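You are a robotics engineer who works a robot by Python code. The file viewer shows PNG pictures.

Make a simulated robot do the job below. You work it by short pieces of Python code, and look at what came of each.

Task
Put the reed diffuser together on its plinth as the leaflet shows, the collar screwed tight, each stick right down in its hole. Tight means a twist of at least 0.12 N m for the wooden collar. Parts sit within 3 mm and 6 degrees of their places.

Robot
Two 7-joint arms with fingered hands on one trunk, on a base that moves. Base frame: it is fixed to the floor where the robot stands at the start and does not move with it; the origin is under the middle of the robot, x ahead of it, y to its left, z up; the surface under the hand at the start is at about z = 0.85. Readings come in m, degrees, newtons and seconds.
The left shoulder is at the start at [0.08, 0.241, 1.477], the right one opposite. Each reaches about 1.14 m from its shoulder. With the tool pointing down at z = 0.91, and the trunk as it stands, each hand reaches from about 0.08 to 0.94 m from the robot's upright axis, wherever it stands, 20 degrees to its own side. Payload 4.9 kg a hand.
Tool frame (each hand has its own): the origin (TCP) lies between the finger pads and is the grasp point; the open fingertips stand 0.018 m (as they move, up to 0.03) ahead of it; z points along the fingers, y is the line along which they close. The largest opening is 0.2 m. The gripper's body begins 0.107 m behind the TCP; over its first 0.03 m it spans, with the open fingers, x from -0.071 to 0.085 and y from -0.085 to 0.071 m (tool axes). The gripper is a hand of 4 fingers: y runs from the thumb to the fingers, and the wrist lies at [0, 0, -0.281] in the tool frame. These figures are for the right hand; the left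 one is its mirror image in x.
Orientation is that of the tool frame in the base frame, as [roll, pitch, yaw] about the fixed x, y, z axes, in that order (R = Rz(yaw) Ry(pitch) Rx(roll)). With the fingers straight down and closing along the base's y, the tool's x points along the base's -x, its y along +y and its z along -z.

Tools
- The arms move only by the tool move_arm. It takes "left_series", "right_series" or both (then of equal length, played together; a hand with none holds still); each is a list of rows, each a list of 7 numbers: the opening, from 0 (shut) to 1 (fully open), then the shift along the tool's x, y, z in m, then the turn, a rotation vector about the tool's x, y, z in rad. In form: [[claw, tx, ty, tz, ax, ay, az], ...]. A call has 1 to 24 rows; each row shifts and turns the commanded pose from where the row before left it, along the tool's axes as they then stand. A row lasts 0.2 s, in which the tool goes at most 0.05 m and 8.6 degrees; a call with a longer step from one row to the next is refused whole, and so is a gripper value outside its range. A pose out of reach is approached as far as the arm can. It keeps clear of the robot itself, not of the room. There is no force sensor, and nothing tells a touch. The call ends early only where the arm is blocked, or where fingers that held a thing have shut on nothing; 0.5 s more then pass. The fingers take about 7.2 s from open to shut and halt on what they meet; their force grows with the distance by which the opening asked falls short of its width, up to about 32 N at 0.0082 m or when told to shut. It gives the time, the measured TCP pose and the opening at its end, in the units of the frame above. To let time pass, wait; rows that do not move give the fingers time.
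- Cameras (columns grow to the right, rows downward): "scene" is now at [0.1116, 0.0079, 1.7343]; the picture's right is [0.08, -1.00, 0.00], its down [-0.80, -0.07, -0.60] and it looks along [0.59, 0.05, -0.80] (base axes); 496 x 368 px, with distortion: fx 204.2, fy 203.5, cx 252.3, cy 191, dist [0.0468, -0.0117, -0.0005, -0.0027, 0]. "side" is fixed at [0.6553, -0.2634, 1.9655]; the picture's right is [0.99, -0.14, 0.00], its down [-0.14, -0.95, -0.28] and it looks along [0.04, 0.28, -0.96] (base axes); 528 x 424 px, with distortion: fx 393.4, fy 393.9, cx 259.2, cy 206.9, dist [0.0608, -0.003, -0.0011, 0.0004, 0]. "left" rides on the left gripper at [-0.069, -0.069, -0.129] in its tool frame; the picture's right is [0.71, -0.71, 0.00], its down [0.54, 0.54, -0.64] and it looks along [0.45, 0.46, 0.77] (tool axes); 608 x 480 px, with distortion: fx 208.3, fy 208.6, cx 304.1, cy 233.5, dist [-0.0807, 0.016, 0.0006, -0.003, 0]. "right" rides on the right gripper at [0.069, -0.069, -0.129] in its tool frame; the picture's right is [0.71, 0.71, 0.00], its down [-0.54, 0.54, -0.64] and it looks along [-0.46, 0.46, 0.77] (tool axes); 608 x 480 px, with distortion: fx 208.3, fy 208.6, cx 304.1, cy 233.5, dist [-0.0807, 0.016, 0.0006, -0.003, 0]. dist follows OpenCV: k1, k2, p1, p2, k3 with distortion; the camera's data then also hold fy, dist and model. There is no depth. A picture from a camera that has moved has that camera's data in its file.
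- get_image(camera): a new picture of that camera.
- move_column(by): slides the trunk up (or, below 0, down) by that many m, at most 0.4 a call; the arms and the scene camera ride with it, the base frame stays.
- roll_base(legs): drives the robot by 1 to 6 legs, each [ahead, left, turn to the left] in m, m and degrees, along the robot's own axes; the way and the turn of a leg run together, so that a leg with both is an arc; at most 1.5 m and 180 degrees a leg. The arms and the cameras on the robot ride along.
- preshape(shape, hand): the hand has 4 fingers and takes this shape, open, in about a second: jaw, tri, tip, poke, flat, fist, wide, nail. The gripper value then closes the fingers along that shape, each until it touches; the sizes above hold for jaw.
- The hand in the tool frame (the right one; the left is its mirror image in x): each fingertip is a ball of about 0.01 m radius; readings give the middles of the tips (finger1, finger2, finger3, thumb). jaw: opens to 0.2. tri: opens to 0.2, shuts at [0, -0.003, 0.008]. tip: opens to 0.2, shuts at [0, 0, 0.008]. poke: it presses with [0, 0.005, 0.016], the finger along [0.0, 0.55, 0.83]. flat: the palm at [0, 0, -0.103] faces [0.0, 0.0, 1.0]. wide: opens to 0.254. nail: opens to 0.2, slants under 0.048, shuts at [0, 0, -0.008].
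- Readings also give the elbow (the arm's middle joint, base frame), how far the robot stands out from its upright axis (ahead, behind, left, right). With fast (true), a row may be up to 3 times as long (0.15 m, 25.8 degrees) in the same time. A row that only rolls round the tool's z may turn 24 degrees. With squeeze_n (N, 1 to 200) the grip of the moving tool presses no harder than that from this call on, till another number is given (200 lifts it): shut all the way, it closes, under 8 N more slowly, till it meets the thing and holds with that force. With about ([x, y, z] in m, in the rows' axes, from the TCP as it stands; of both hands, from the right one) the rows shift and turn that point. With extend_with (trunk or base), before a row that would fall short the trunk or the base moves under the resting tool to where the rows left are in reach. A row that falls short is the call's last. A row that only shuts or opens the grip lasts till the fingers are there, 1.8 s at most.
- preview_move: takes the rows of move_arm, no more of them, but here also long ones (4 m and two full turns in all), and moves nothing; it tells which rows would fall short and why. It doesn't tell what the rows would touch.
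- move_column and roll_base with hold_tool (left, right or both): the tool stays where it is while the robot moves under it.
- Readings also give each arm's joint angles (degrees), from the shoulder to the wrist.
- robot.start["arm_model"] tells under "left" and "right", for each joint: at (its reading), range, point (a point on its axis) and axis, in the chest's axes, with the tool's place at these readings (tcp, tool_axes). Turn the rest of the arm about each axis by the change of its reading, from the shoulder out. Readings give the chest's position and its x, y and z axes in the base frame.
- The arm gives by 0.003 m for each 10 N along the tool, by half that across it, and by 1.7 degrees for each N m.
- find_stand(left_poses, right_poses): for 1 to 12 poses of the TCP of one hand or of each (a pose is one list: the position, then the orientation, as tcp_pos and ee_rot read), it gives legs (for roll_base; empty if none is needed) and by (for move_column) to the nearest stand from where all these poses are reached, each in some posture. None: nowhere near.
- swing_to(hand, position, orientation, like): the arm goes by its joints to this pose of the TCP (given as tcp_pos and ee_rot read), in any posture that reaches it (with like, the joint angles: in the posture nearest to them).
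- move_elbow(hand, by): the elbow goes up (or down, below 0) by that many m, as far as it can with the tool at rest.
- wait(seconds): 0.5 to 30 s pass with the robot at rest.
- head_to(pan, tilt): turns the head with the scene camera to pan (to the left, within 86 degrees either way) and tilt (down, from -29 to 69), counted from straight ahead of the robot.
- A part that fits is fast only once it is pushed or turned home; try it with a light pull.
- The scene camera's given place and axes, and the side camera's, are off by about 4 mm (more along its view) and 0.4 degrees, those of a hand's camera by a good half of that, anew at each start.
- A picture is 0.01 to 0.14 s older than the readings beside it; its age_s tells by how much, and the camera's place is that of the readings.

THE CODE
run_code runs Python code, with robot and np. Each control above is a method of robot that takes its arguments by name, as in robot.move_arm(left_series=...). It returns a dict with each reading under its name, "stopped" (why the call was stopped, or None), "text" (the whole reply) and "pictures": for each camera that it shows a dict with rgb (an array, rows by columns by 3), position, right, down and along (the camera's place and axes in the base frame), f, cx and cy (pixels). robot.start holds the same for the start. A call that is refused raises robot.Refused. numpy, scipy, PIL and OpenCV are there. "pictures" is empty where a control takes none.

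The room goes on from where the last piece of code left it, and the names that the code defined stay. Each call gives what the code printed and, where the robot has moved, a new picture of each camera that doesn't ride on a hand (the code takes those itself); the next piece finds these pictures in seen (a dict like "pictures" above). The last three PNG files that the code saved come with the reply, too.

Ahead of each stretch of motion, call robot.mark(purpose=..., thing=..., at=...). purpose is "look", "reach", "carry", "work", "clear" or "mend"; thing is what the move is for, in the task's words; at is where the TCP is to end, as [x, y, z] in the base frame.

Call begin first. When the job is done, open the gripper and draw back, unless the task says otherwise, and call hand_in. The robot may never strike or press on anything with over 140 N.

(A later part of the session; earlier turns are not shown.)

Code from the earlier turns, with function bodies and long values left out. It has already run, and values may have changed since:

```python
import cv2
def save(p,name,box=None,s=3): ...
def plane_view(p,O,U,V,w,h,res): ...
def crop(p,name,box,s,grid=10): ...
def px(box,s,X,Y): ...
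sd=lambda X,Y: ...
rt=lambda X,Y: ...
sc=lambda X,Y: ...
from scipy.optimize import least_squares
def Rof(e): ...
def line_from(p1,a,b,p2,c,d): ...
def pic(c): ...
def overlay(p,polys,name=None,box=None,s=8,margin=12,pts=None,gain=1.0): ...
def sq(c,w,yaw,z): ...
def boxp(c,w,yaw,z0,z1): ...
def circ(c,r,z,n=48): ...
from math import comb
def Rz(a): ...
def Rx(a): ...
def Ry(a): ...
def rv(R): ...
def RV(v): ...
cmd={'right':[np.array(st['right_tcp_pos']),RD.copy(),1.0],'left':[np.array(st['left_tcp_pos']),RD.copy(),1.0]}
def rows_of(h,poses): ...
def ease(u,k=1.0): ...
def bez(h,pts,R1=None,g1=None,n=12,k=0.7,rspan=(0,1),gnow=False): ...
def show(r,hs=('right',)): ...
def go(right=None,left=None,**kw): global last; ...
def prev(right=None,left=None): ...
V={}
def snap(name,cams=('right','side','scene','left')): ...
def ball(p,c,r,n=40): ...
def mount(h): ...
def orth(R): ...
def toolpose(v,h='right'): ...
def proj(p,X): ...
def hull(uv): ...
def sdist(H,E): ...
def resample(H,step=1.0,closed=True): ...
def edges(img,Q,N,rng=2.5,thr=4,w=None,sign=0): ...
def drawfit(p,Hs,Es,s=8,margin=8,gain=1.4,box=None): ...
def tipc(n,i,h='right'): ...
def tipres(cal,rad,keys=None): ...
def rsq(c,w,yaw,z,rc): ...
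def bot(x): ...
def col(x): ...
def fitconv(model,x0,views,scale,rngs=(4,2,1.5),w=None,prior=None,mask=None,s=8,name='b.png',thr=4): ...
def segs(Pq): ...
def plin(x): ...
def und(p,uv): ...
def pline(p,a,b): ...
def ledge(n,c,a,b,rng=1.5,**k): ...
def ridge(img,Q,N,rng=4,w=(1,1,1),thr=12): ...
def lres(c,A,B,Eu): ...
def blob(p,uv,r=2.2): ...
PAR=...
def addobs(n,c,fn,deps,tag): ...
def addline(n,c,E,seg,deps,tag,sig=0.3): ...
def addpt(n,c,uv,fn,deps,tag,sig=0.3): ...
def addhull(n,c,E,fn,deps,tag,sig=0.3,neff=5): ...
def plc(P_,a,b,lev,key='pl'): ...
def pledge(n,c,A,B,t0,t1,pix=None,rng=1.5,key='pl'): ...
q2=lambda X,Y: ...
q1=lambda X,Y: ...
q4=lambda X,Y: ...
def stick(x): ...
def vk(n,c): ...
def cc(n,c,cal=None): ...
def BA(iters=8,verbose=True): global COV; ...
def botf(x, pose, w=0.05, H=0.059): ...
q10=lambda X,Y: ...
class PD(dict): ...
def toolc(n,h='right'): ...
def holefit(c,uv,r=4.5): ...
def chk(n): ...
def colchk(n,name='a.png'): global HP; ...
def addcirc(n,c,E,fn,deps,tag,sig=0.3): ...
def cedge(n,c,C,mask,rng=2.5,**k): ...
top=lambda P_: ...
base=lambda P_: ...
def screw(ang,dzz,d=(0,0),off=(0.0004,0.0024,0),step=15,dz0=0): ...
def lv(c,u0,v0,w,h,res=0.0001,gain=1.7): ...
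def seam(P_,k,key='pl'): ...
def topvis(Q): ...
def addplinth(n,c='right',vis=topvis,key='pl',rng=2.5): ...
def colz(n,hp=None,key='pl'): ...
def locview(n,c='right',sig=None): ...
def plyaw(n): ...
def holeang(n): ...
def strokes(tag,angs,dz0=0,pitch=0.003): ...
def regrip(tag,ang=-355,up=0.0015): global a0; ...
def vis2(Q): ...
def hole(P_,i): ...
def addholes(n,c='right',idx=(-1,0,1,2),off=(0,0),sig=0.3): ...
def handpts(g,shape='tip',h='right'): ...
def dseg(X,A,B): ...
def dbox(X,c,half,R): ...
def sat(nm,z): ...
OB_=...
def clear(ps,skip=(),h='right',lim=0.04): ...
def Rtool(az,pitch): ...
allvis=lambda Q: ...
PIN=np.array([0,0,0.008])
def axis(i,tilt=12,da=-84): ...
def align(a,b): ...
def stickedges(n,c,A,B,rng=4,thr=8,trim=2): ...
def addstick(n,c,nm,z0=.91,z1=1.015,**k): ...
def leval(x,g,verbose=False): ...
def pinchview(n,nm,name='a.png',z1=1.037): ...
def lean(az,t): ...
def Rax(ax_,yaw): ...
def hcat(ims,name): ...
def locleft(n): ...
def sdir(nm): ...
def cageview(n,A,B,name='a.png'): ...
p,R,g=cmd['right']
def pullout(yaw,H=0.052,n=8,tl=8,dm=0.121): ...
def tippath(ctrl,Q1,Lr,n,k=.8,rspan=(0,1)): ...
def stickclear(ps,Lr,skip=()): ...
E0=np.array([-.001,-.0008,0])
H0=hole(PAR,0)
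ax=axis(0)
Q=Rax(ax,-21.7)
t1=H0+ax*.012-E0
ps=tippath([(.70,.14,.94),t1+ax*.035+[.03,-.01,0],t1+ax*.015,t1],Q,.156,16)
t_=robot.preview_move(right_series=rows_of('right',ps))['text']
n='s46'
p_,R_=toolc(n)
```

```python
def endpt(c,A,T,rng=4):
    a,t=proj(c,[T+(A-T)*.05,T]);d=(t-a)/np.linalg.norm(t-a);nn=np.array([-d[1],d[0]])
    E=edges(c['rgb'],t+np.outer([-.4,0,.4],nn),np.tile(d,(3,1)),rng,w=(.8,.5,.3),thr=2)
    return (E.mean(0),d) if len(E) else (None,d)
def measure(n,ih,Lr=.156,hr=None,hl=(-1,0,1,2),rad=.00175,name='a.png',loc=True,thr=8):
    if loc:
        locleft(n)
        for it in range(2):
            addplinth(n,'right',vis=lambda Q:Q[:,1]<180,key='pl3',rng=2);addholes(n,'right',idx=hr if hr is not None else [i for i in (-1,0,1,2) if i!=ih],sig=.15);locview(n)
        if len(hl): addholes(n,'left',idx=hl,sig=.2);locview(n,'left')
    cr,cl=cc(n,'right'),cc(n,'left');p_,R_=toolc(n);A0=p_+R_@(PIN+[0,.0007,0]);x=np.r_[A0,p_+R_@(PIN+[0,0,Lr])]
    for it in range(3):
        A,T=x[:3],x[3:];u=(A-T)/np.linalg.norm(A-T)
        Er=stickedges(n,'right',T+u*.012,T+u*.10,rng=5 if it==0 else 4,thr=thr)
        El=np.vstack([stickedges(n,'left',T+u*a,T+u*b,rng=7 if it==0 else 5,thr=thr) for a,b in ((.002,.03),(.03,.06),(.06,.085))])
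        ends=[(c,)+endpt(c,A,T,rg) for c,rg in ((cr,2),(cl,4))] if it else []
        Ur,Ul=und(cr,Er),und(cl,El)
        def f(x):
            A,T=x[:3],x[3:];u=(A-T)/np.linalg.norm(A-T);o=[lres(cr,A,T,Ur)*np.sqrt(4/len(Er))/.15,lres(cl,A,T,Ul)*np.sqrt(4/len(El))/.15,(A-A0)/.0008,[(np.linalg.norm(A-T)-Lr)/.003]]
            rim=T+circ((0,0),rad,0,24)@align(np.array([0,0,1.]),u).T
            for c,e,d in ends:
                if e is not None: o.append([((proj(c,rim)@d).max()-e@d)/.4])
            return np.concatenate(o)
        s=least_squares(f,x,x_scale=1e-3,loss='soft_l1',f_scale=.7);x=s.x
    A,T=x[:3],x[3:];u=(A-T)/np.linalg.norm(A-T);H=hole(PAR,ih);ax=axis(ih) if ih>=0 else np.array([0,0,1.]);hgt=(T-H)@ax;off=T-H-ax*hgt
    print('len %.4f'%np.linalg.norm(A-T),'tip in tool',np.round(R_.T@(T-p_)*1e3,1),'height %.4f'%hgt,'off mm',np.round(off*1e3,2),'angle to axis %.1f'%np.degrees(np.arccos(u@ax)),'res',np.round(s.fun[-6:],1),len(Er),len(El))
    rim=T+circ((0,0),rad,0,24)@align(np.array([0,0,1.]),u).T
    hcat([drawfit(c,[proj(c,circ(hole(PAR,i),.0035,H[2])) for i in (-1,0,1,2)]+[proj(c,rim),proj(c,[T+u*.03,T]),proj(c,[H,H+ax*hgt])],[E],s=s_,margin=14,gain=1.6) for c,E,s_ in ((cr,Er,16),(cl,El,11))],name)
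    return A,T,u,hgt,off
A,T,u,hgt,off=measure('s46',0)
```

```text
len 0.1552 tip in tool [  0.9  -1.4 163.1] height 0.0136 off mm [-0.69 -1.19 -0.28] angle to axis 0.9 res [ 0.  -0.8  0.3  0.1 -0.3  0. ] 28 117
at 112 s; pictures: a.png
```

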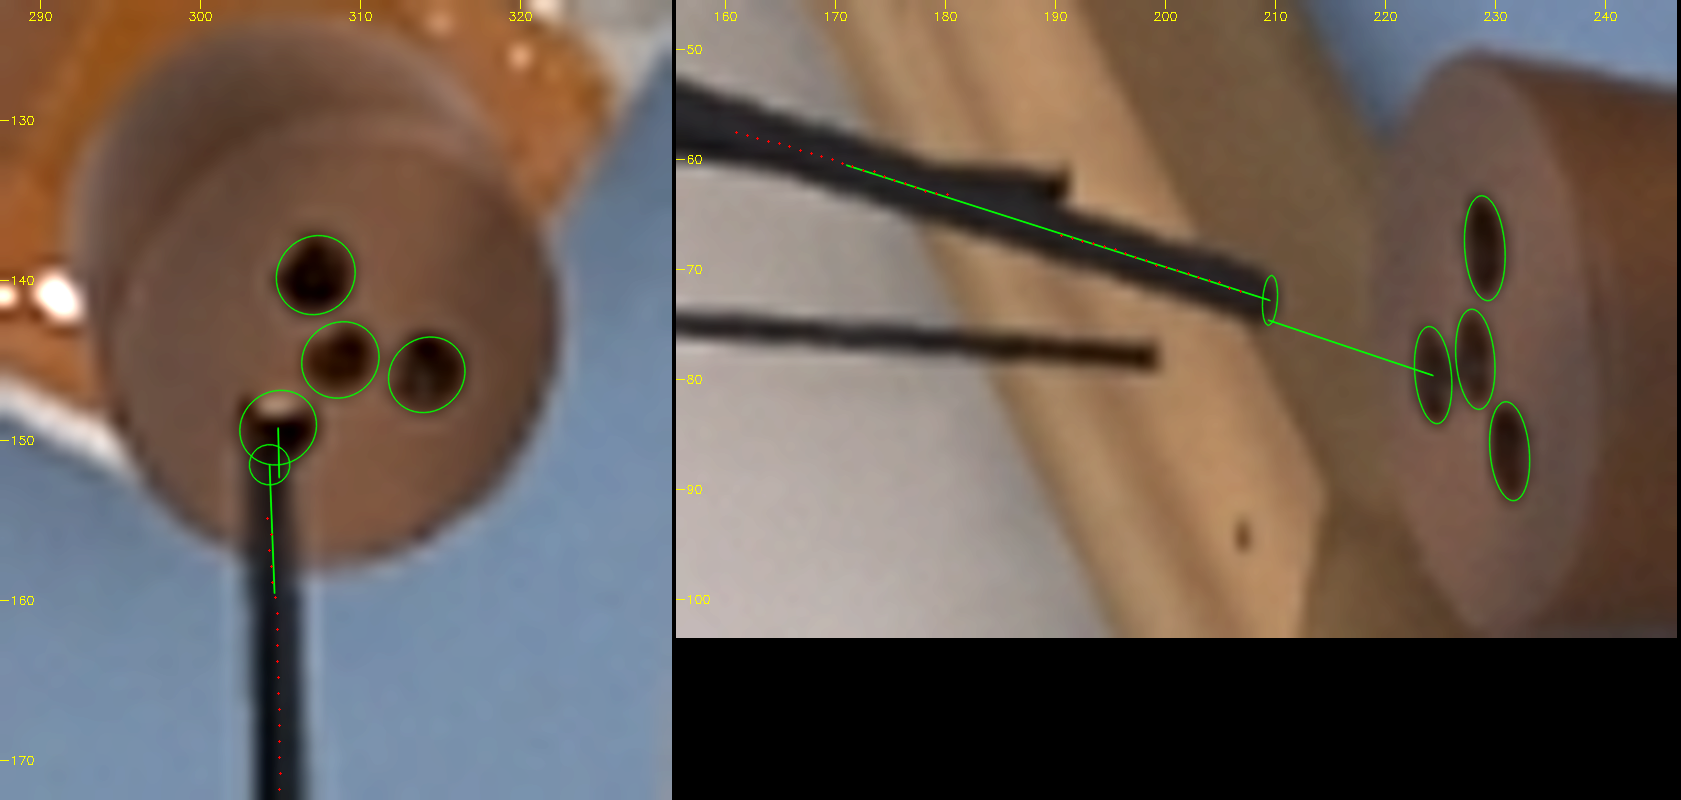

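```python
def inview(n,ih,name='a.png'):
    locleft(n);H=hole(PAR,ih);ax=axis(ih) if ih>=0 else np.array([0,0,1.])
    a=overlay(cc(n,'left'),[H+np.outer(np.linspace(0,.11,12),ax)],box=(20,20,340,140),s=4,gain=1.5)
    b=overlay(cc(n,'left'),[],box=(195,55,245,105),s=10,gain=1.8);c=overlay(cc(n,'right'),[],box=(275,120,335,245),s=7,gain=1.8)
    hcat([np.vstack([a,np.pad(b,((0,0),(0,a.shape[1]-b.shape[1]),(0,0)))]),c],name)
p,R,g=cmd['right'];q=p-off
r=go(bez('right',[q-ax*.004,q-ax*.010,q-ax*(hgt+.007)],n=7));chk('s47');inview('s47',0)
```

```text
t 113.2 stopped None chest [0.0046, 0.0028, 1.477]
right pos [0.5793, 0.1888, 1.1221] rot [168.4, -1.7, 158.6] gap 0.0 | err mm [-0.5 -1.8 -0.4] deg [-0.26  0.1   0.13]
  tips [[0.0089, 0.0, 0.0091], [0.0002, 0.0082, 0.0097], [-0.009, -0.0005, 0.0093], [-0.0002, -0.0084, 0.0093]] 
  q [8.3, 62.7, -73.9, 100.6, 62.9, -97.1, 15.2] elbow [0.484, -0.2611, 1.2807]
camtool [0.5804 0.191  1.1222] err [ 0.6  0.4 -0.3] [-0.12  0.04  0.09]
at 113 s; pictures: scene, side, a.png
```

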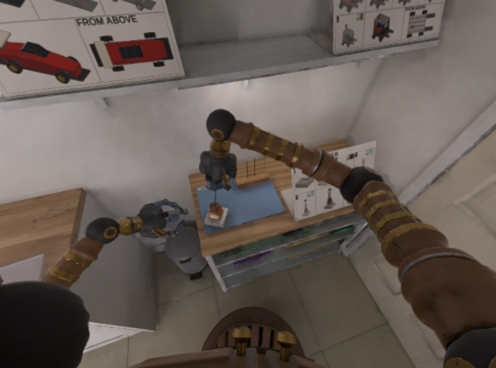

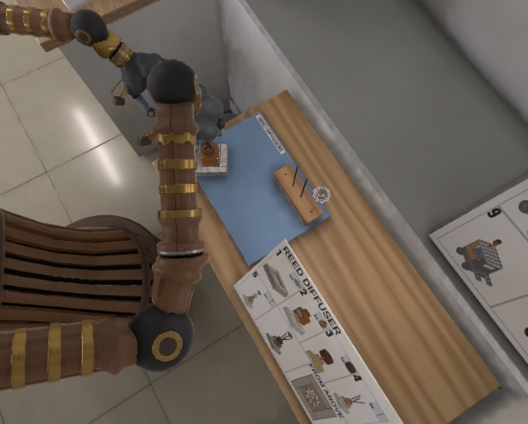

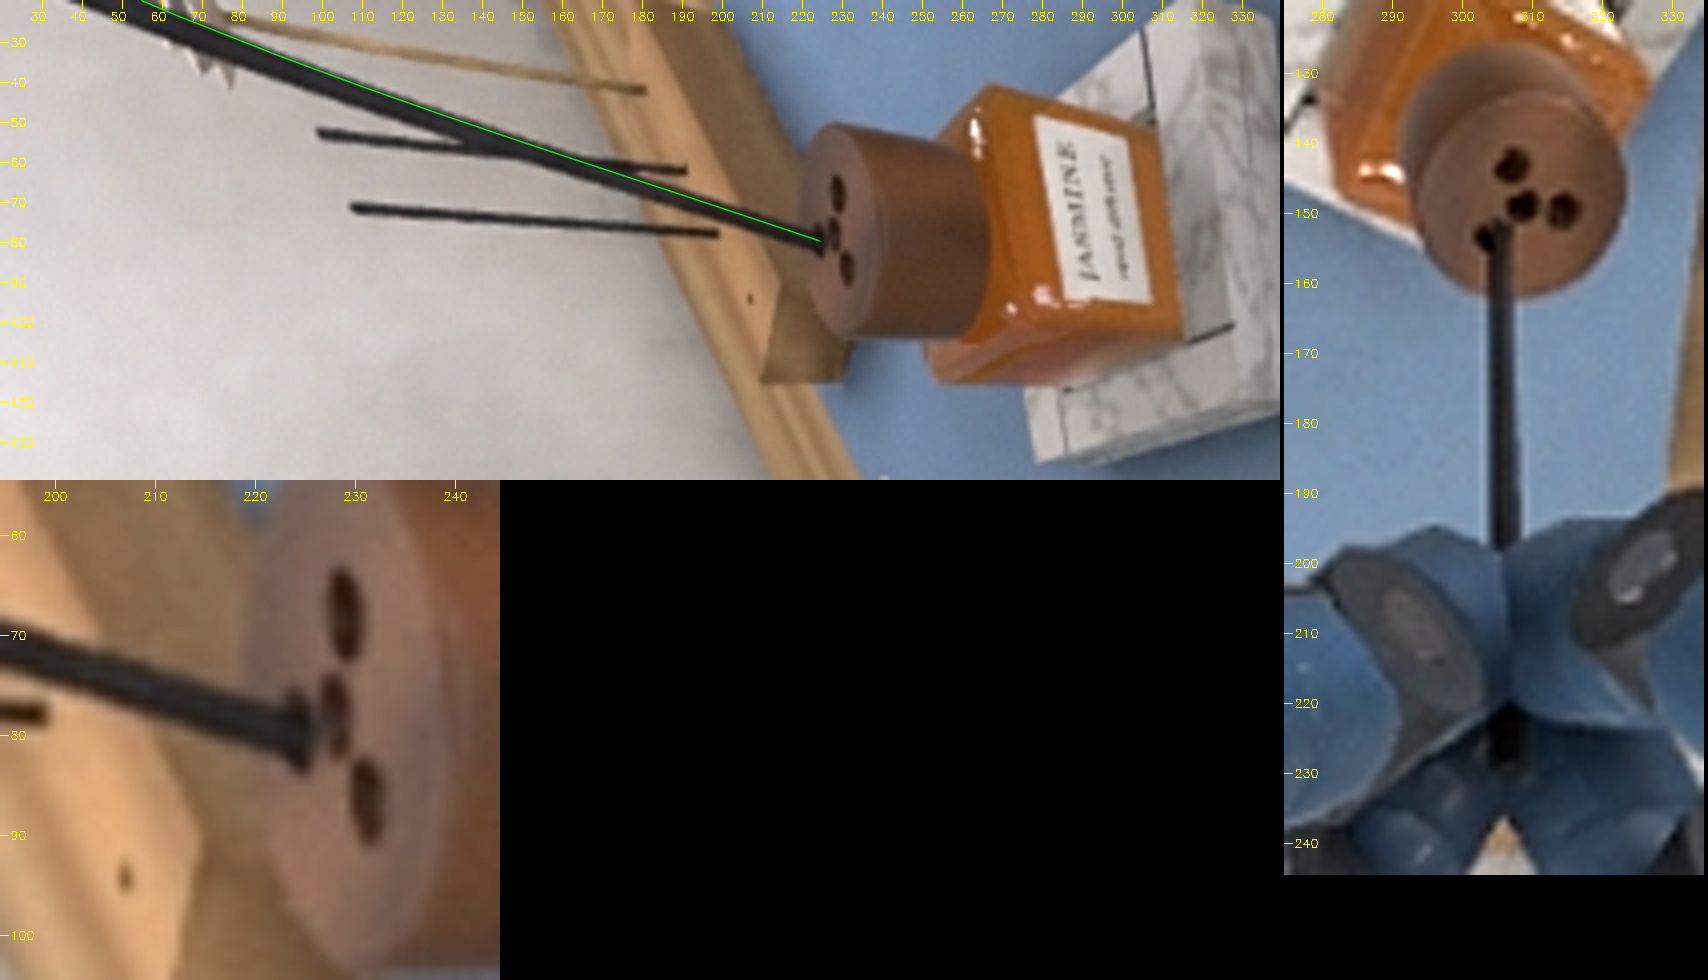

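```python
def feed(ih,s,n,Q=None,ax=None):
    ax=axis(ih) if ax is None else ax;Q=cmd['right'][1] if Q is None else Q;q=hole(PAR,ih)+ax*s-Q@PIN-E0;p=cmd['right'][0];L_=(p-q)@ax
    return bez('right',[q+ax*L_*.75,q+ax*L_*.4,q],Q,n=n,k=.5)
def toprow(n):
    g=V[n]['right']['rgb'].astype(float);return crop(V[n]['right'],None,(292,210,322,250),8)*2
r=go(feed(0,.115,6));chk('s48');inview('s48',0)
```

```text
t 114.8 stopped None chest [0.0046, 0.003, 1.4769]
right pos [0.5788, 0.1957, 1.0902] rot [168.4, -1.7, 158.6] gap 0.0 | err mm [-1.9 -0.3 -0.3] deg [-0.26  0.1   0.13]
  tips [[0.0101, -0.0007, 0.0095], [-0.0001, 0.0101, 0.0095], [-0.009, -0.0005, 0.0093], [0.0001, -0.0084, 0.0084]] 
  q [8.1, 61.1, -76.2, 99.0, 60.9, -94.5, 14.5] elbow [0.477, -0.2565, 1.2687]
camtool [0.5783 0.1976 1.0898] err [-2.4  1.6 -0.8] [-0.13  0.08  0.19]
at 115 s; pictures: scene, side, a.png
```

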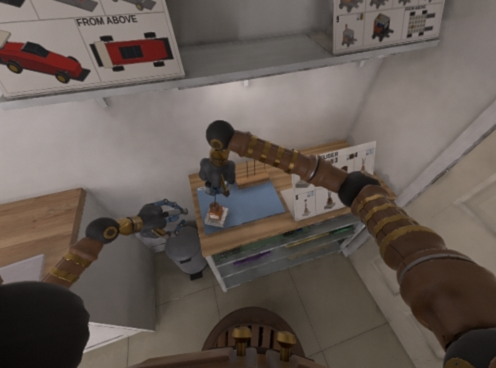

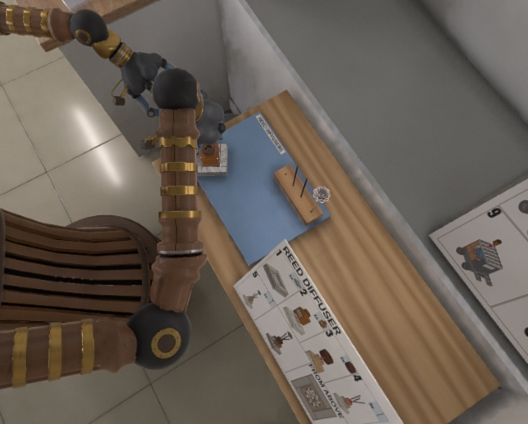

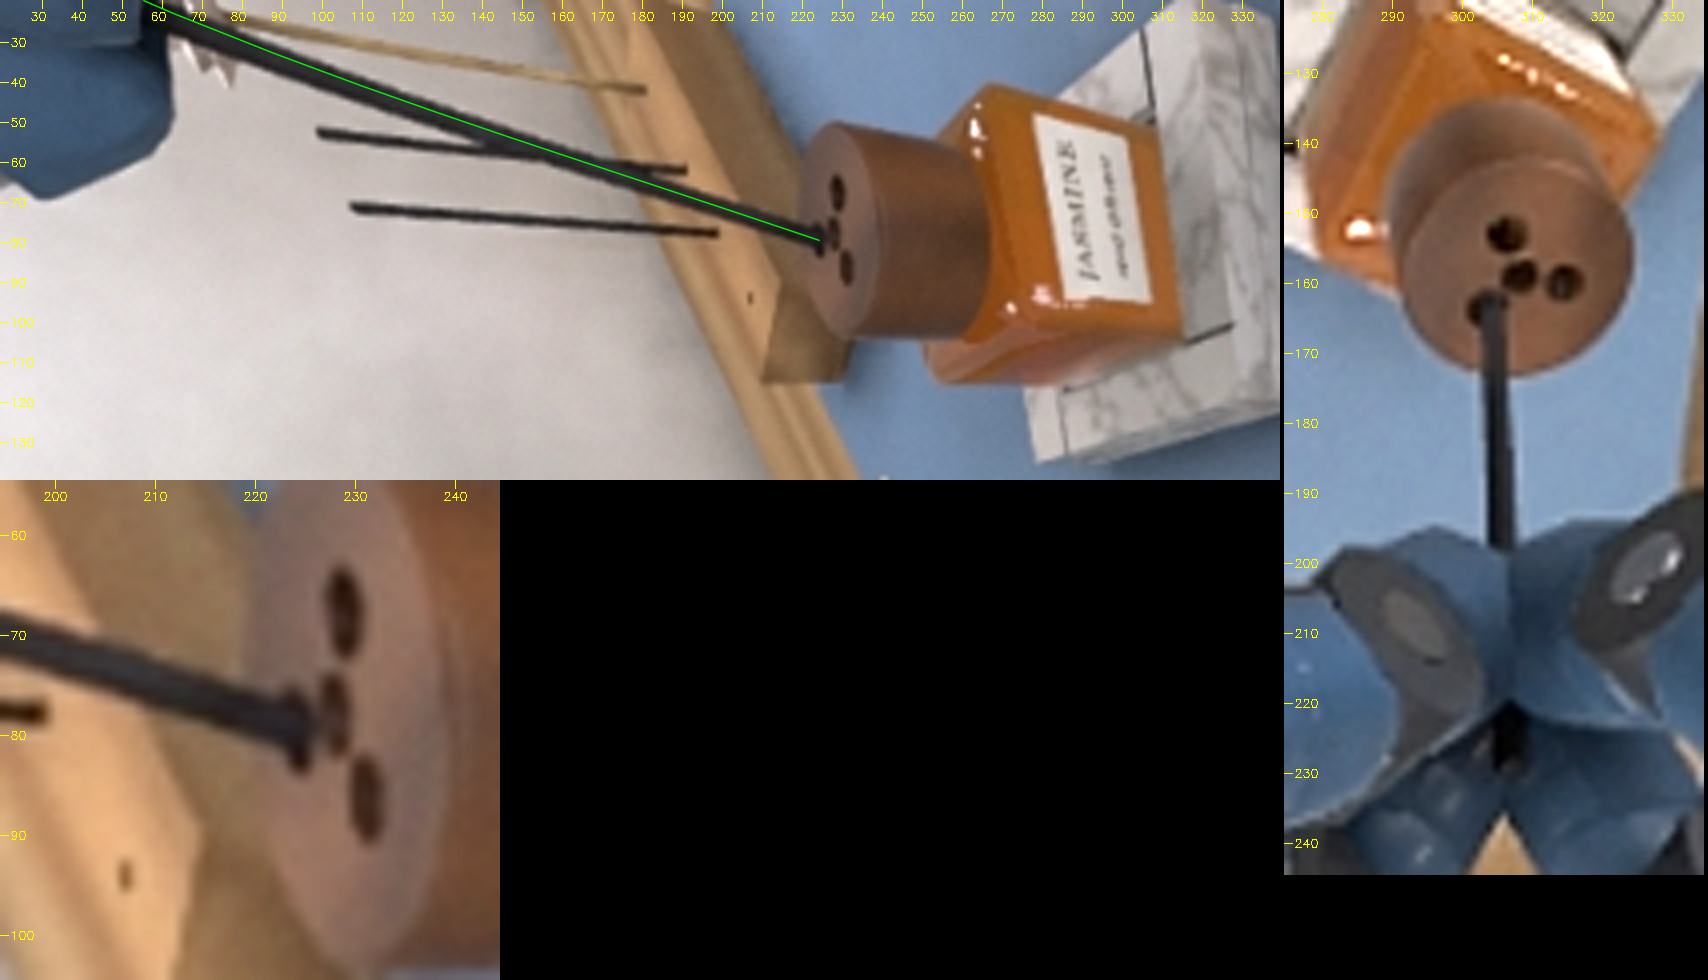

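```python
E0=np.array([-.001,0.0004,0])
r=go(feed(0,.067,7));chk('s49');inview('s49',0)
def tops(ns,name='b.png'): hcat([np.clip(crop(V[n]['right'],None,(292,210,322,250),10,5)*2.5,0,255).astype(np.uint8) for n in ns],name)
tops(['s46','s48','s49'])
```

```text
t 116.6 stopped None chest [0.0043, 0.0028, 1.477]
right pos [0.5828, 0.2045, 1.0455] rot [168.3, -1.7, 158.6] gap 0.0 | err mm [-0.2  0.   1.9] deg [-0.17  0.06  0.13]
  tips [[0.0101, -0.0007, 0.0095], [-0.0001, 0.0101, 0.0095], [-0.009, -0.0005, 0.0093], [0.0001, -0.0084, 0.0084]] 
  q [7.6, 58.3, -78.1, 95.7, 57.8, -91.1, 12.4] elbow [0.4656, -0.2526, 1.2492]
camtool [0.5829 0.2044 1.0453] err [-0.2 -0.1  1.7] [-0.07 -0.02  0.14]
at 117 s; pictures: scene, side, a.png, b.png
```

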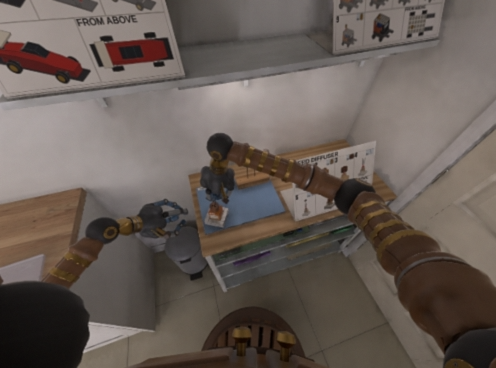

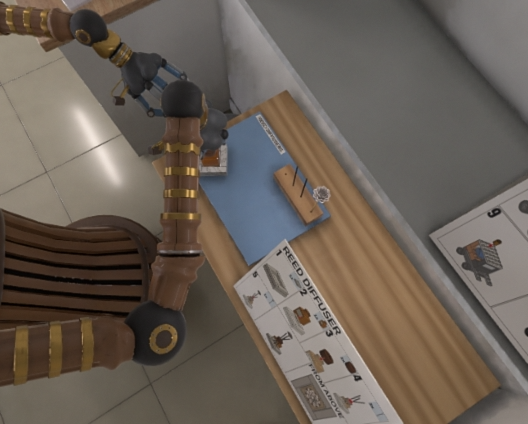

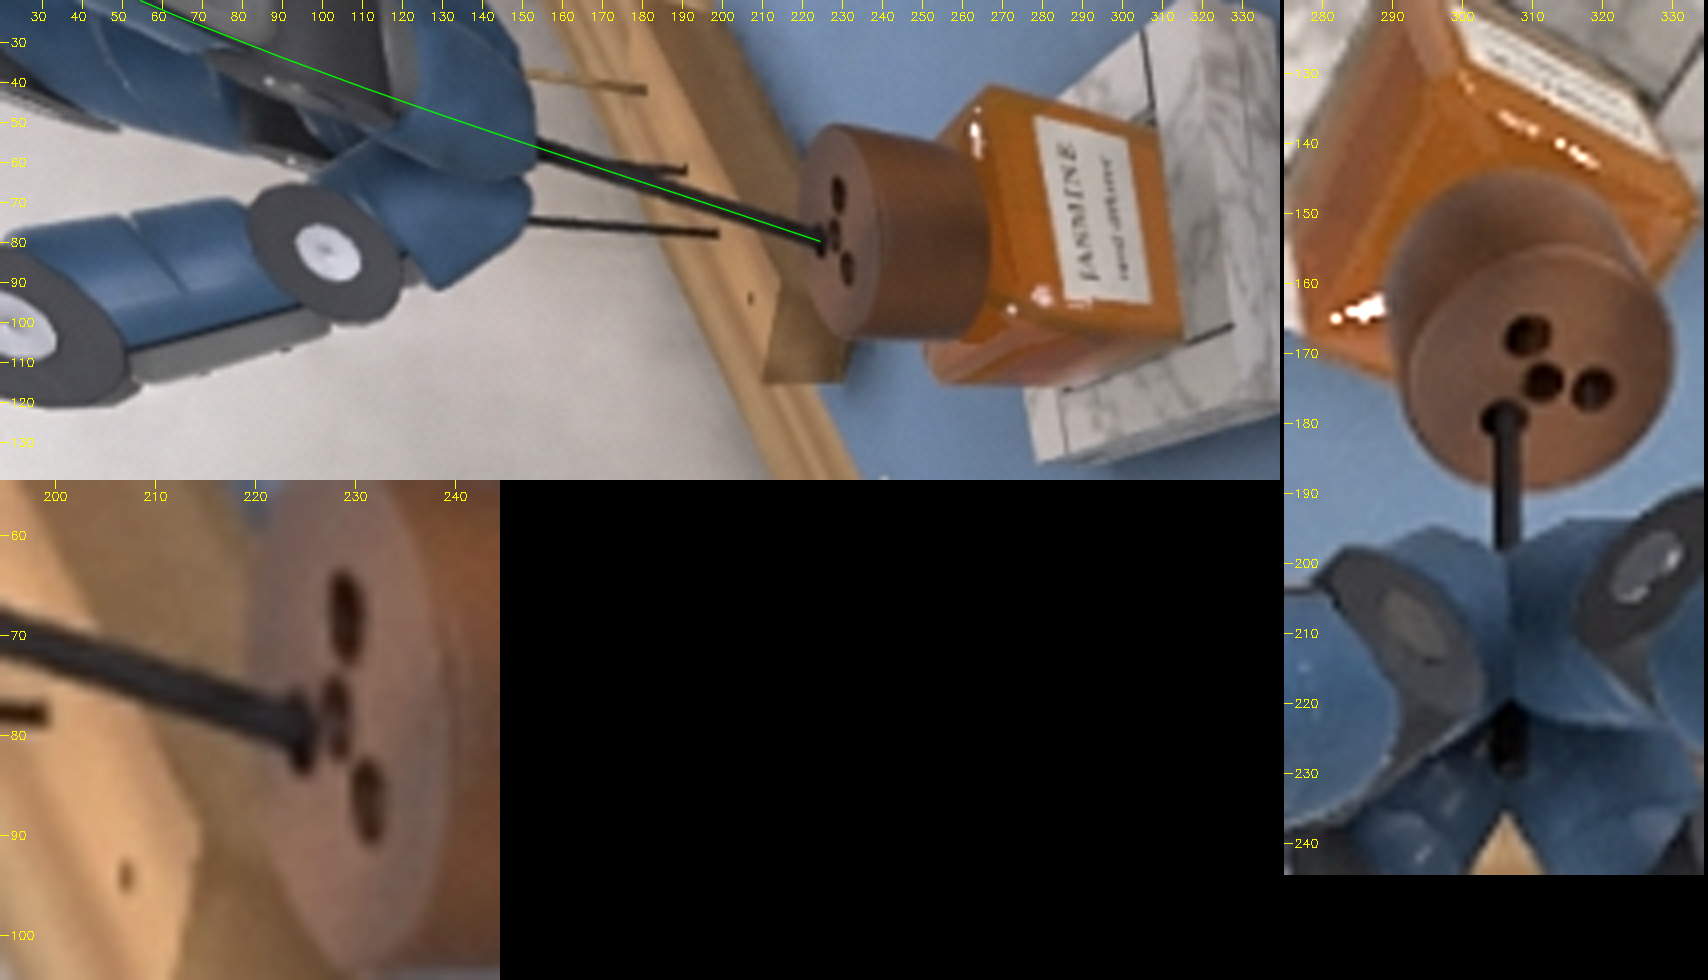

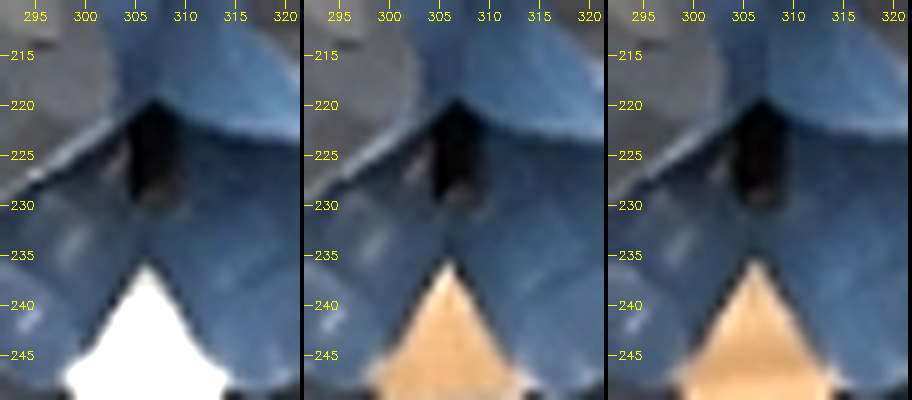

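```python
robot.mark(purpose='work',thing='reed stick',at=list(map(float,hole(PAR,0)+axis(0)*.072)))
p,R,g=cmd['right'];r=go(bez('right',[p-axis(0)*.003],n=2));chk('s50');tops(['s48','s49','s50'])
for n in ['s48','s49','s50']:
    for it in range(2): addplinth(n,'right',vis=lambda Q:Q[:,1]<180,key='pl3',rng=2);addholes(n,'right',idx=(-1,1,2),sig=.15);locview(n)
    p_,R_=toolc(n);print(n,(p_+R_@PIN-hole(PAR,0))@axis(0))
hcat([crop(V[n]['left'],None,(70,20,240,110),5) for n in ['s49','s50']],'a.png')
def shiftL(a,b,box):
    x0,y0,x1,y1=box;A=V[a]['left']['rgb'].astype(np.float32).mean(2)[y0:y1,x0:x1];B=V[b]['left']['rgb'].astype(np.float32).mean(2)
    W=np.array([[1,0,x0],[0,1,y0]],np.float32);_,W=cv2.findTransformECC(A,B,W,cv2.MOTION_TRANSLATION,(3,100,1e-6),None,1);return W[:,2]-[x0,y0]
print(shiftL('s49','s50',(85,65,155,100)),shiftL('s49','s50',(260,30,330,120)))
```

```text
t 117.2 stopped None chest [0.0035, 0.0037, 1.4758]
right pos [0.5824, 0.2049, 1.0452] rot [168.3, -1.7, 158.6] gap 0.0 | err mm [-0.8 -0.2  4.5] deg [-0.17  0.06  0.13]
  tips [[0.0101, -0.0007, 0.0095], [-0.0001, 0.0101, 0.0095], [-0.009, -0.0005, 0.0093], [0.0001, -0.0084, 0.0084]] 
  q [7.6, 58.3, -78.1, 95.7, 57.7, -91.1, 12.4] elbow [0.4656, -0.2526, 1.2492]
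camtool [0.5825 0.2049 1.0449] err [-0.7 -0.2  4.3] [-0.04 -0.07  0.12]
s48 0.11469560305338253
s49 0.06910598036580748
s50 0.06889035153042129
[0.6481 0.3581] [-0.0066  0.0705]
at 117 s; pictures: scene, side, b.png, a.png
```

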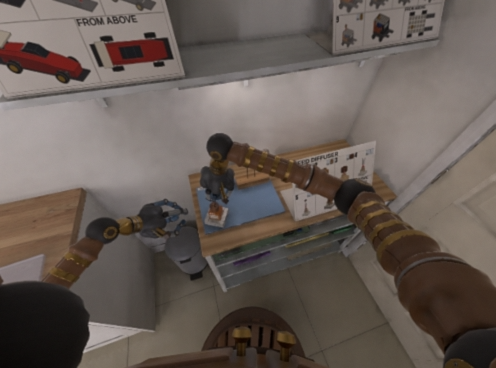

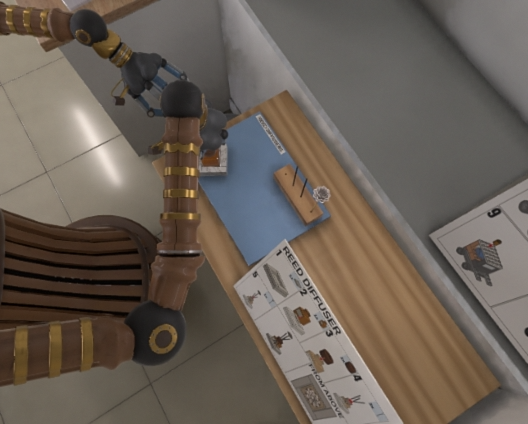

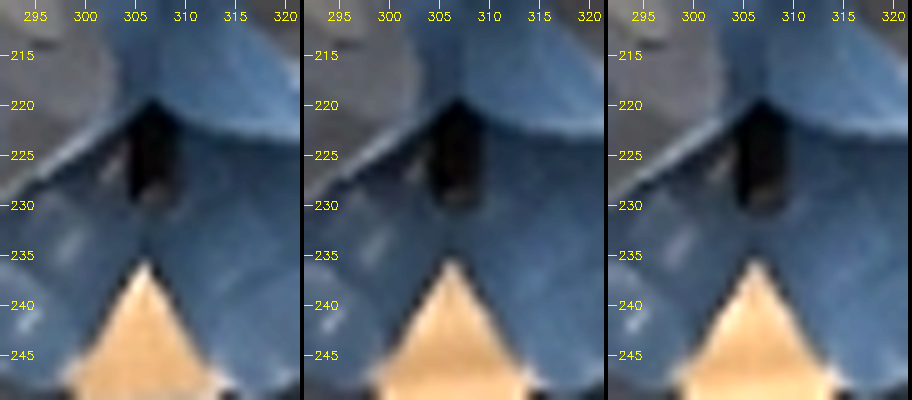

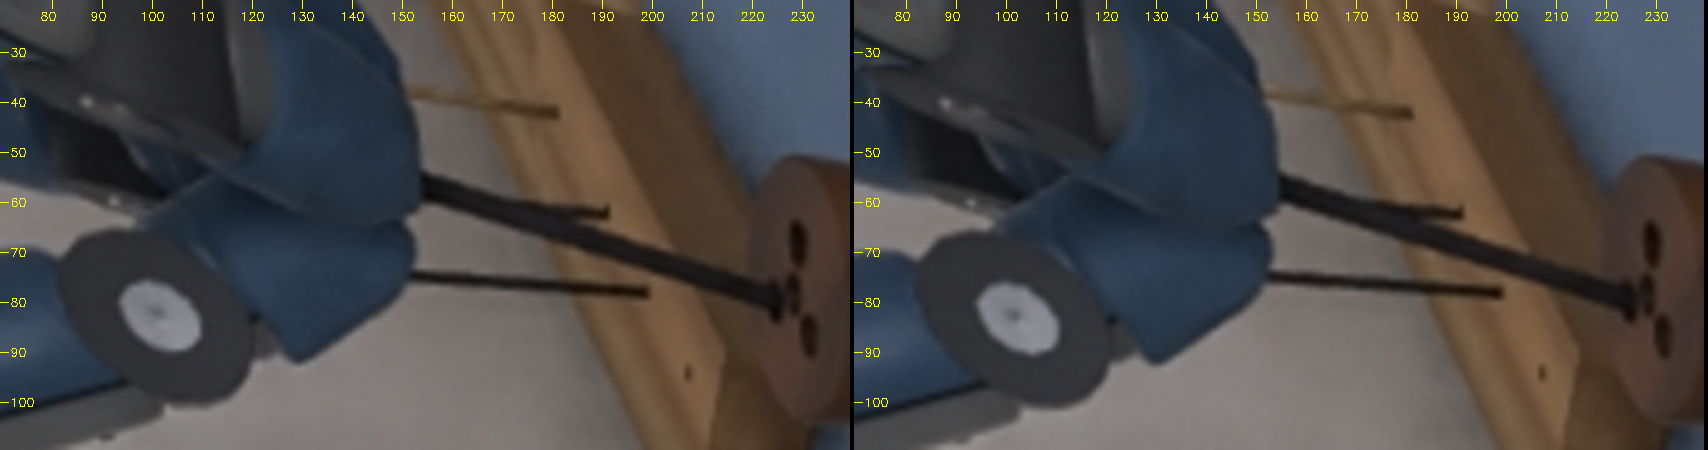

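```python
def release(ih,back=0.004,g=0.08,up=0.04):
    ax=axis(ih);p,R,g0=cmd['right'];q=p+ax*back
    robot.mark(purpose='clear',thing='reed stick',at=list(map(float,q+ax*up)))
    return go([(q,R,g0),(q,R,g)]+[(q+ax*up*u,R,g) for u in (.15,.4,.7,1)])
r=release(0);chk('s51');inview('s51',0)
```

```text
t 119.7 stopped None chest [0.0041, 0.003, 1.4751]
right pos [0.5811, 0.1938, 1.0839] rot [168.3, -1.7, 158.6] gap 0.016 | err mm [ 0.  -2.4  0.2] deg [-0.17  0.06  0.13]
  tips [[0.0185, 0.0005, 0.0078], [-0.0001, 0.0179, 0.0079], [-0.018, 0.0006, 0.0093], [-0.0003, -0.0181, 0.0072]] 
  q [8.3, 60.6, -76.3, 98.6, 60.4, -94.1, 13.9] elbow [0.4768, -0.2586, 1.2661]
camtool [0.5811 0.1961 1.0837] err [ 0.  -0.1  0. ] [-0.08 -0.03  0.2 ]
at 120 s; pictures: scene, side, a.png
```

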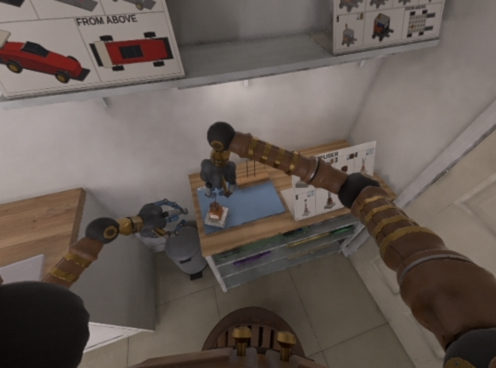

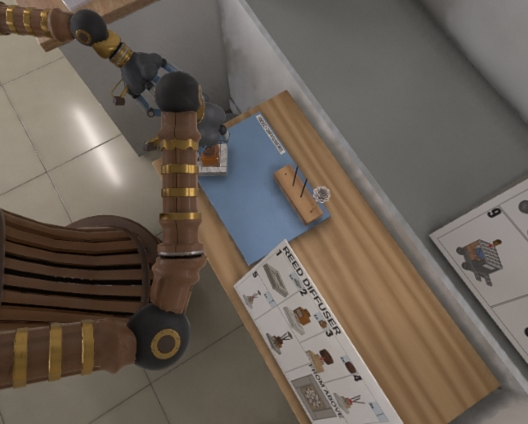

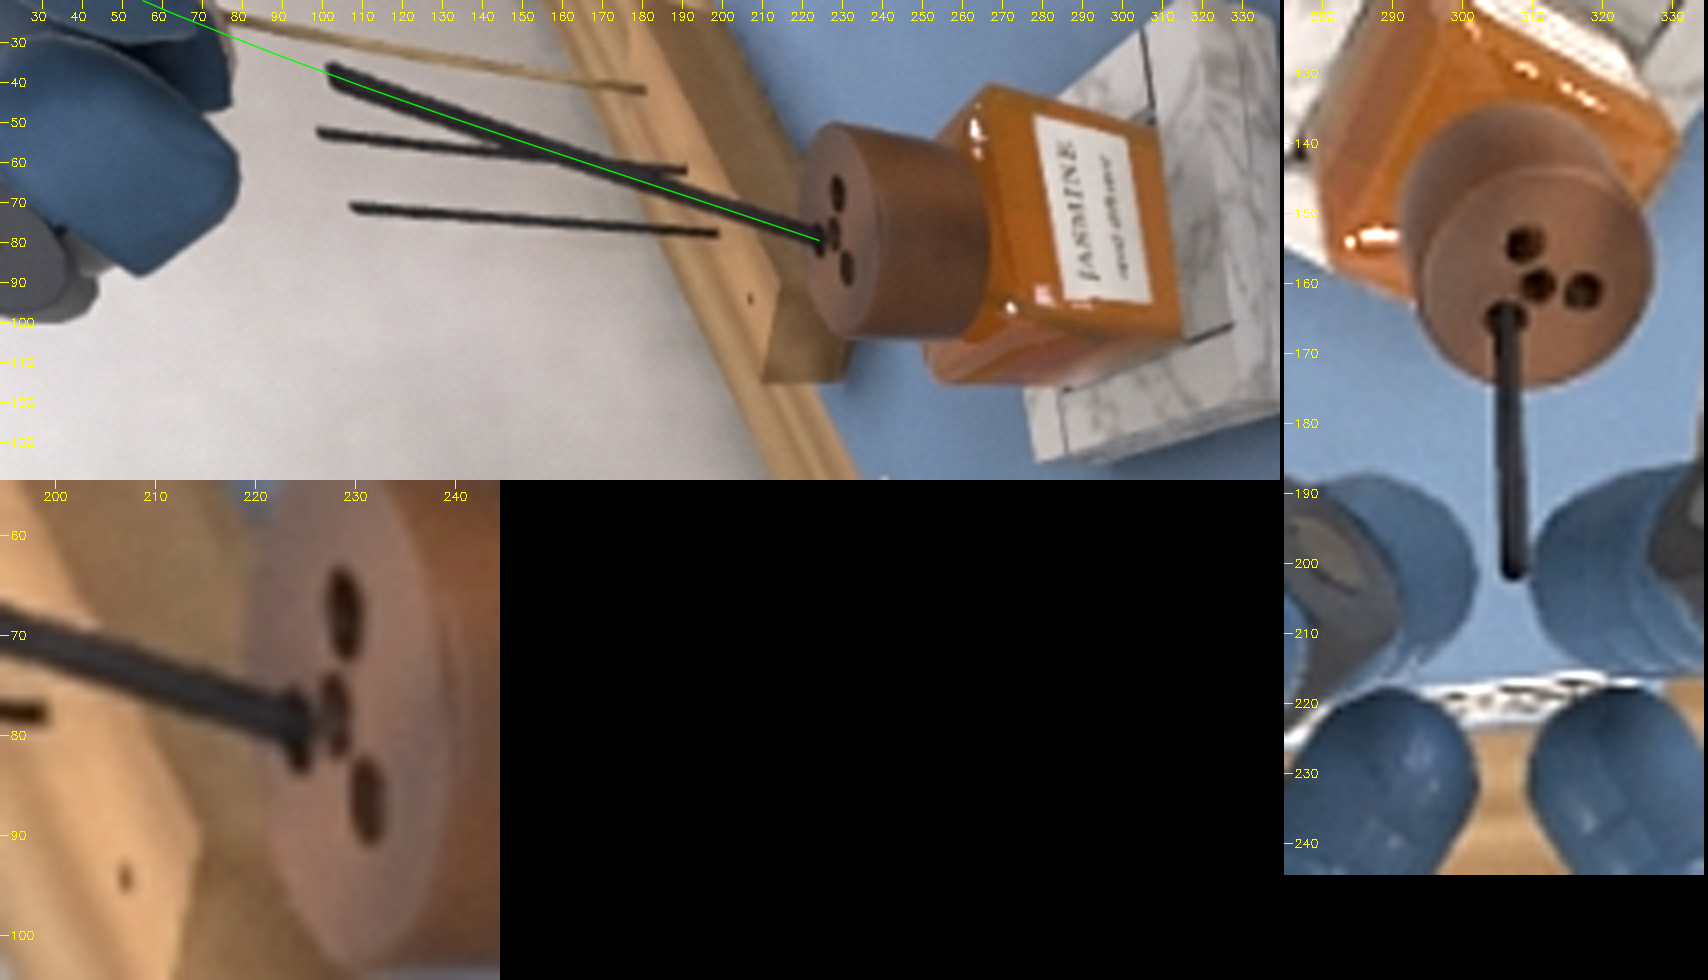

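```python
def rest(n,ih,hr,L0=.083,cams=('right','left'),s0=.01,s1=.075,thr=8,rad=.00175):
    locleft(n)
    if 'right' in cams:
        for it in range(2):
            addplinth(n,'right',vis=lambda Q:Q[:,1]<180,key='pl3',rng=2)
            if len(hr): addholes(n,'right',idx=hr,sig=.15)
            locview(n)
    H=hole(PAR,ih);ax=axis(ih) if ih>=0 else np.array([0,0,1.]);x=np.r_[H[:2],H+ax*L0];cs=[cc(n,c) for c in cams]
    for it in range(2):
        A,T=np.r_[x[:2],H[2]],x[2:];u=(T-A)/np.linalg.norm(T-A)
        Es=[np.vstack([stickedges(n,c,A+u*a,A+u*b,rng=6 if c=='left' else 4,thr=thr) for a,b in ((s0,(s0+s1)/2),((s0+s1)/2,s1))]) for c in cams];ends=[endpt(c,A,T,5) for c in cs] if it else []
        def f(x):
            A,T=np.r_[x[:2],H[2]],x[2:];u=(T-A)/np.linalg.norm(T-A);o=[lres(c,A,T,und(c,E))*np.sqrt(4/len(E))/.15 for c,E in zip(cs,Es)]+[[(np.linalg.norm(T-A)-L0)/.01],(A-H)[:2]/.001]
            rim=T+circ((0,0),rad,0,24)@align(np.array([0,0,1.]),u).T
            for c,(e,d) in zip(cs,ends):
                if e is not None: o.append([((proj(c,rim)@d).max()-e@d)/.4])
            return np.concatenate(o)
        x=least_squares(f,x,x_scale=1e-3,loss='soft_l1').x
    A,T=np.r_[x[:2],H[2]],x[2:];u=(T-A)/np.linalg.norm(T-A)
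    print(n,'hole',ih,'out %.4f'%np.linalg.norm(T-A),'top',T,'tilt %.1f'%np.degrees(np.arccos(u[2])),'az rel hole %.1f'%((np.degrees(np.arctan2(u[1],u[0])-PAR['hl'][3])-120*ih+180)%360-180),'off',np.round((A-H)*1e3,1),[len(E) for E in Es])
    return A,T
RB={0:rest('s51',0,(-1,1,2))}
OB_['b0']=lambda X:dseg(X,*RB[0])-.002
def withb(i): OB_['b%d'%i]=lambda X,i=i:dseg(X,hole(PAR,i),hole(PAR,i)+axis(i)*.084)-.002
for i,other in [(1,None),(2,None),(1,2),(2,1)]:
    if other is not None: withb(other)
    for yaw in (-65,-50,-35,-21.7,-10,5):
        Q=Rax(axis(i),yaw);print('hole',i,'with',other,'yaw',yaw,end=' ');clear([(hole(PAR,i)+axis(i)*h_-Q@PIN,Q,g_) for h_,g_ in ((.069,0),(.069,.08),(.08,.08),(.11,.08))],lim=.03)
    if other is not None: del OB_['b%d'%other]
for t_ in (4,5,6,7,8,12):
    a=axis(1,t_);Q=Rax(a,-21.7)
    for s_ in (.168,.15,.13,.11): print(t_,s_,end=' ');clear([(hole(PAR,1)+a*s_-Q@PIN,Q,0)],lim=.06)
```

```text
s51 hole 0 out 0.0833 top [0.5813 0.2035 1.0518] tilt 11.7 az rel hole -84.4 off [-0.3 -0.2  0. ] [28, 67]
hole 1 with None yaw -65 {'b0': (0.0071, 1, 'f3')}
hole 1 with None yaw -50 {'b0': (0.0047, 1, 'th')}
hole 1 with None yaw -35 {'b0': (-0.0014, 1, 'th')}
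hole 1 with None yaw -21.7 {'b0': (-0.0045, 1, 'th')}
hole 1 with None yaw -10 {'b0': (-0.0032, 1, 'th')}
hole 1 with None yaw 5 {'b0': (0.0017, 1, 'th')}
hole 2 with None yaw -65 {'b0': (-0.0009, 1, 'f3')}
hole 2 with None yaw -50 {'b0': (-0.0038, 1, 'f3')}
hole 2 with None yaw -35 {'b0': (-0.0011, 1, 'f3')}
hole 2 with None yaw -21.7 {'b0': (0.003, 1, 'f3')}
hole 2 with None yaw -10 {'b0': (0.0061, 1, 'f3')}
hole 2 with None yaw 5 {'b0': (0.0067, 1, 'th')}
hole 1 with 2 yaw -65 {'b0': (0.0071, 1, 'f3'), 'b2': (-0.0008, 1, 'th')}
hole 1 with 2 yaw -50 {'b0': (0.0047, 1, 'th'), 'b2': (0.0038, 1, 'th')}
hole 1 with 2 yaw -35 {'b0': (-0.0014, 1, 'th'), 'b2': (0.0078, 1, 'th')}
hole 1 with 2 yaw -21.7 {'b0': (-0.0045, 1, 'th'), 'b2': (0.0057, 1, 'f1')}
hole 1 with 2 yaw -10 {'b0': (-0.0032, 1, 'th'), 'b2': (0.0011, 1, 'f1')}
hole 1 with 2 yaw 5 {'b0': (0.0017, 1, 'th'), 'b2': (-0.0032, 1, 'f1')}
hole 2 with 1 yaw -65 {'b0': (-0.0009, 1, 'f3'), 'b1': (-0.0018, 1, 'f2')}
hole 2 with 1 yaw -50 {'b0': (-0.0038, 1, 'f3'), 'b1': (0.003, 1, 'f2')}
hole 2 with 1 yaw -35 {'b0': (-0.0011, 1, 'f3'), 'b1': (0.007, 1, 'f2')}
hole 2 with 1 yaw -21.7 {'b0': (0.003, 1, 'f3'), 'b1': (0.0059, 1, 'f3')}
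hole 2 with 1 yaw -10 {'b0': (0.0061, 1, 'f3'), 'b1': (0.0009, 1, 'f3')}
hole 2 with 1 yaw 5 {'b0': (0.0067, 1, 'th'), 'b1': (-0.004, 1, 'f3')}
4 0.168 {'shelf': (0.0326, 0, 'body')}
4 0.15 {'shelf': (0.0338, 0, 'body'), 'b0': (0.0591, 0, 'th')}
4 0.13 {'shelf': (0.0352, 0, 'body'), 'b0': (0.0402, 0, 'th')}
4 0.11 {'shelf': (0.0475, 0, 'body'), 'b0': (0.0225, 0, 'th')}
5 0.168 {'shelf': (0.0247, 0, 'body')}
5 0.15 {'shelf': (0.0262, 0, 'body'), 'b0': (0.0593, 0, 'th')}
5 0.13 {'shelf': (0.028, 0, 'body'), 'b0': (0.0404, 0, 'th')}
5 0.11 {'shelf': (0.045, 0, 'body'), 'b0': (0.0227, 0, 'th')}
6 0.168 {'shelf': (0.0168, 0, 'body')}
6 0.15 {'shelf': (0.0186, 0, 'body'), 'b0': (0.0596, 0, 'th')}
6 0.13 {'shelf': (0.0238, 0, 'body'), 'b0': (0.0407, 0, 'th')}
6 0.11 {'shelf': (0.0425, 0, 'body'), 'b0': (0.0231, 0, 'th')}
7 0.168 {'shelf': (0.0089, 0, 'body')}
7 0.15 {'shelf': (0.0111, 0, 'body'), 'b0': (0.0599, 0, 'th')}
7 0.13 {'shelf': (0.0213, 0, 'body'), 'b0': (0.0411, 0, 'th')}
7 0.11 {'shelf': (0.0402, 0, 'body'), 'b0': (0.0235, 0, 'th')}
8 0.168 {'shelf': (0.0011, 0, 'body')}
8 0.15 {'shelf': (0.0035, 0, 'body')}
8 0.13 {'shelf': (0.019, 0, 'body'), 'b0': (0.0415, 0, 'th')}
8 0.11 {'shelf': (0.038, 0, 'body'), 'b0': (0.024, 0, 'th')}
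12 0.168 {'shelf': (-0.0258, 0, 'body')}
12 0.15 {'shelf': (-0.0084, 0, 'body')}
12 0.13 {'shelf': (0.011, 0, 'body'), 'b0': (0.0437, 0, 'th')}
12 0.11 {'shelf': (0.0304, 0, 'body'), 'b0': (0.0266, 0, 'th')}
at 120 s; pictures: none, as the robot has not moved
```

```python
for sf in (.059,.054,.049):
    for yaw in (-80,-72,-64,-56):
        Q=Rax(axis(1),yaw);print(sf,yaw,end=' ');clear([(hole(PAR,1)+axis(1)*h_-Q@PIN,Q,g_) for h_,g_ in ((sf,0),(sf,.07),(.07,.07),(.09,.07))],lim=.03)
E0=np.array([-.001,0.0,0])
a2=sdir('r2');Q=Rax(a2,-21.7);tg=sat('r2',1.009)-Q@PIN-E0;p,R,g=cmd['right']
ps=bez('right',[p+[.02,-.015,.03],tg+[-.07,.03,.085],tg+[0,0,.075],tg+a2*.04,tg],Q,.08,n=20,k=.9)
clear(ps,lim=.06);prev(ps)
for q,Q_,g in ps[-9:]: print(q-tg,np.degrees(np.arccos(-Q_[2,2])))
```

```text
0.059 -80 {'b0': (0.0001, 1, 'f3')}
0.059 -72 {'b0': (0.002, 1, 'f3')}
0.059 -64 {'b0': (0.0041, 1, 'f3')}
0.059 -56 {'b0': (0.0062, 1, 'th')}
0.054 -80 {'b0': (-0.0017, 1, 'f3')}
0.054 -72 {'b0': (0.0003, 1, 'f3')}
0.054 -64 {'b0': (0.0024, 1, 'f3')}
0.054 -56 {'b0': (0.0046, 1, 'f3')}
0.049 -80 {'b0': (-0.0034, 1, 'f3')}
0.049 -72 {'b0': (-0.0015, 1, 'f3')}
0.049 -64 {'b0': (0.0006, 1, 'f3')}
0.049 -56 {'b0': (0.0029, 1, 'f3')}
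{'shelf': (0.014, 10, 'body'), 'flhead': (0.0289, 19, 'f3'), 'r2': (0.0036, 14, 'f3'), 'r3': (0.0137, 17, 'f3'), 'fl': (0.055, 19, 'f3'), 'b0': (0.0179, 0, 'f1')}
every row is in reach
right fingertips at the last pose, as now bent (base frame): [[0.786, 0.107, 1.009], [0.809, 0.117, 1.009], [0.819, 0.094, 1.008], [0.796, 0.084, 1.009]]
[-0.025   0.0106  0.059 ] 3.715113689790531
[-0.014   0.0061  0.0501] 2.838931791712961
[-0.0069  0.0031  0.0406] 2.0174746849684997
[-0.0029  0.0015  0.031 ] 1.2718928316726184
[-0.001   0.0006  0.0218] 0.6364089041275807
[-0.0002  0.0003  0.0136] 0.28578627549621116
[-0.      0.0001  0.007 ] 0.5264556341213816
[-0.      0.      0.0023] 0.8001444047602345
[0. 0. 0.] 0.9404295231096211
at 120 s; pictures: scene, side
```

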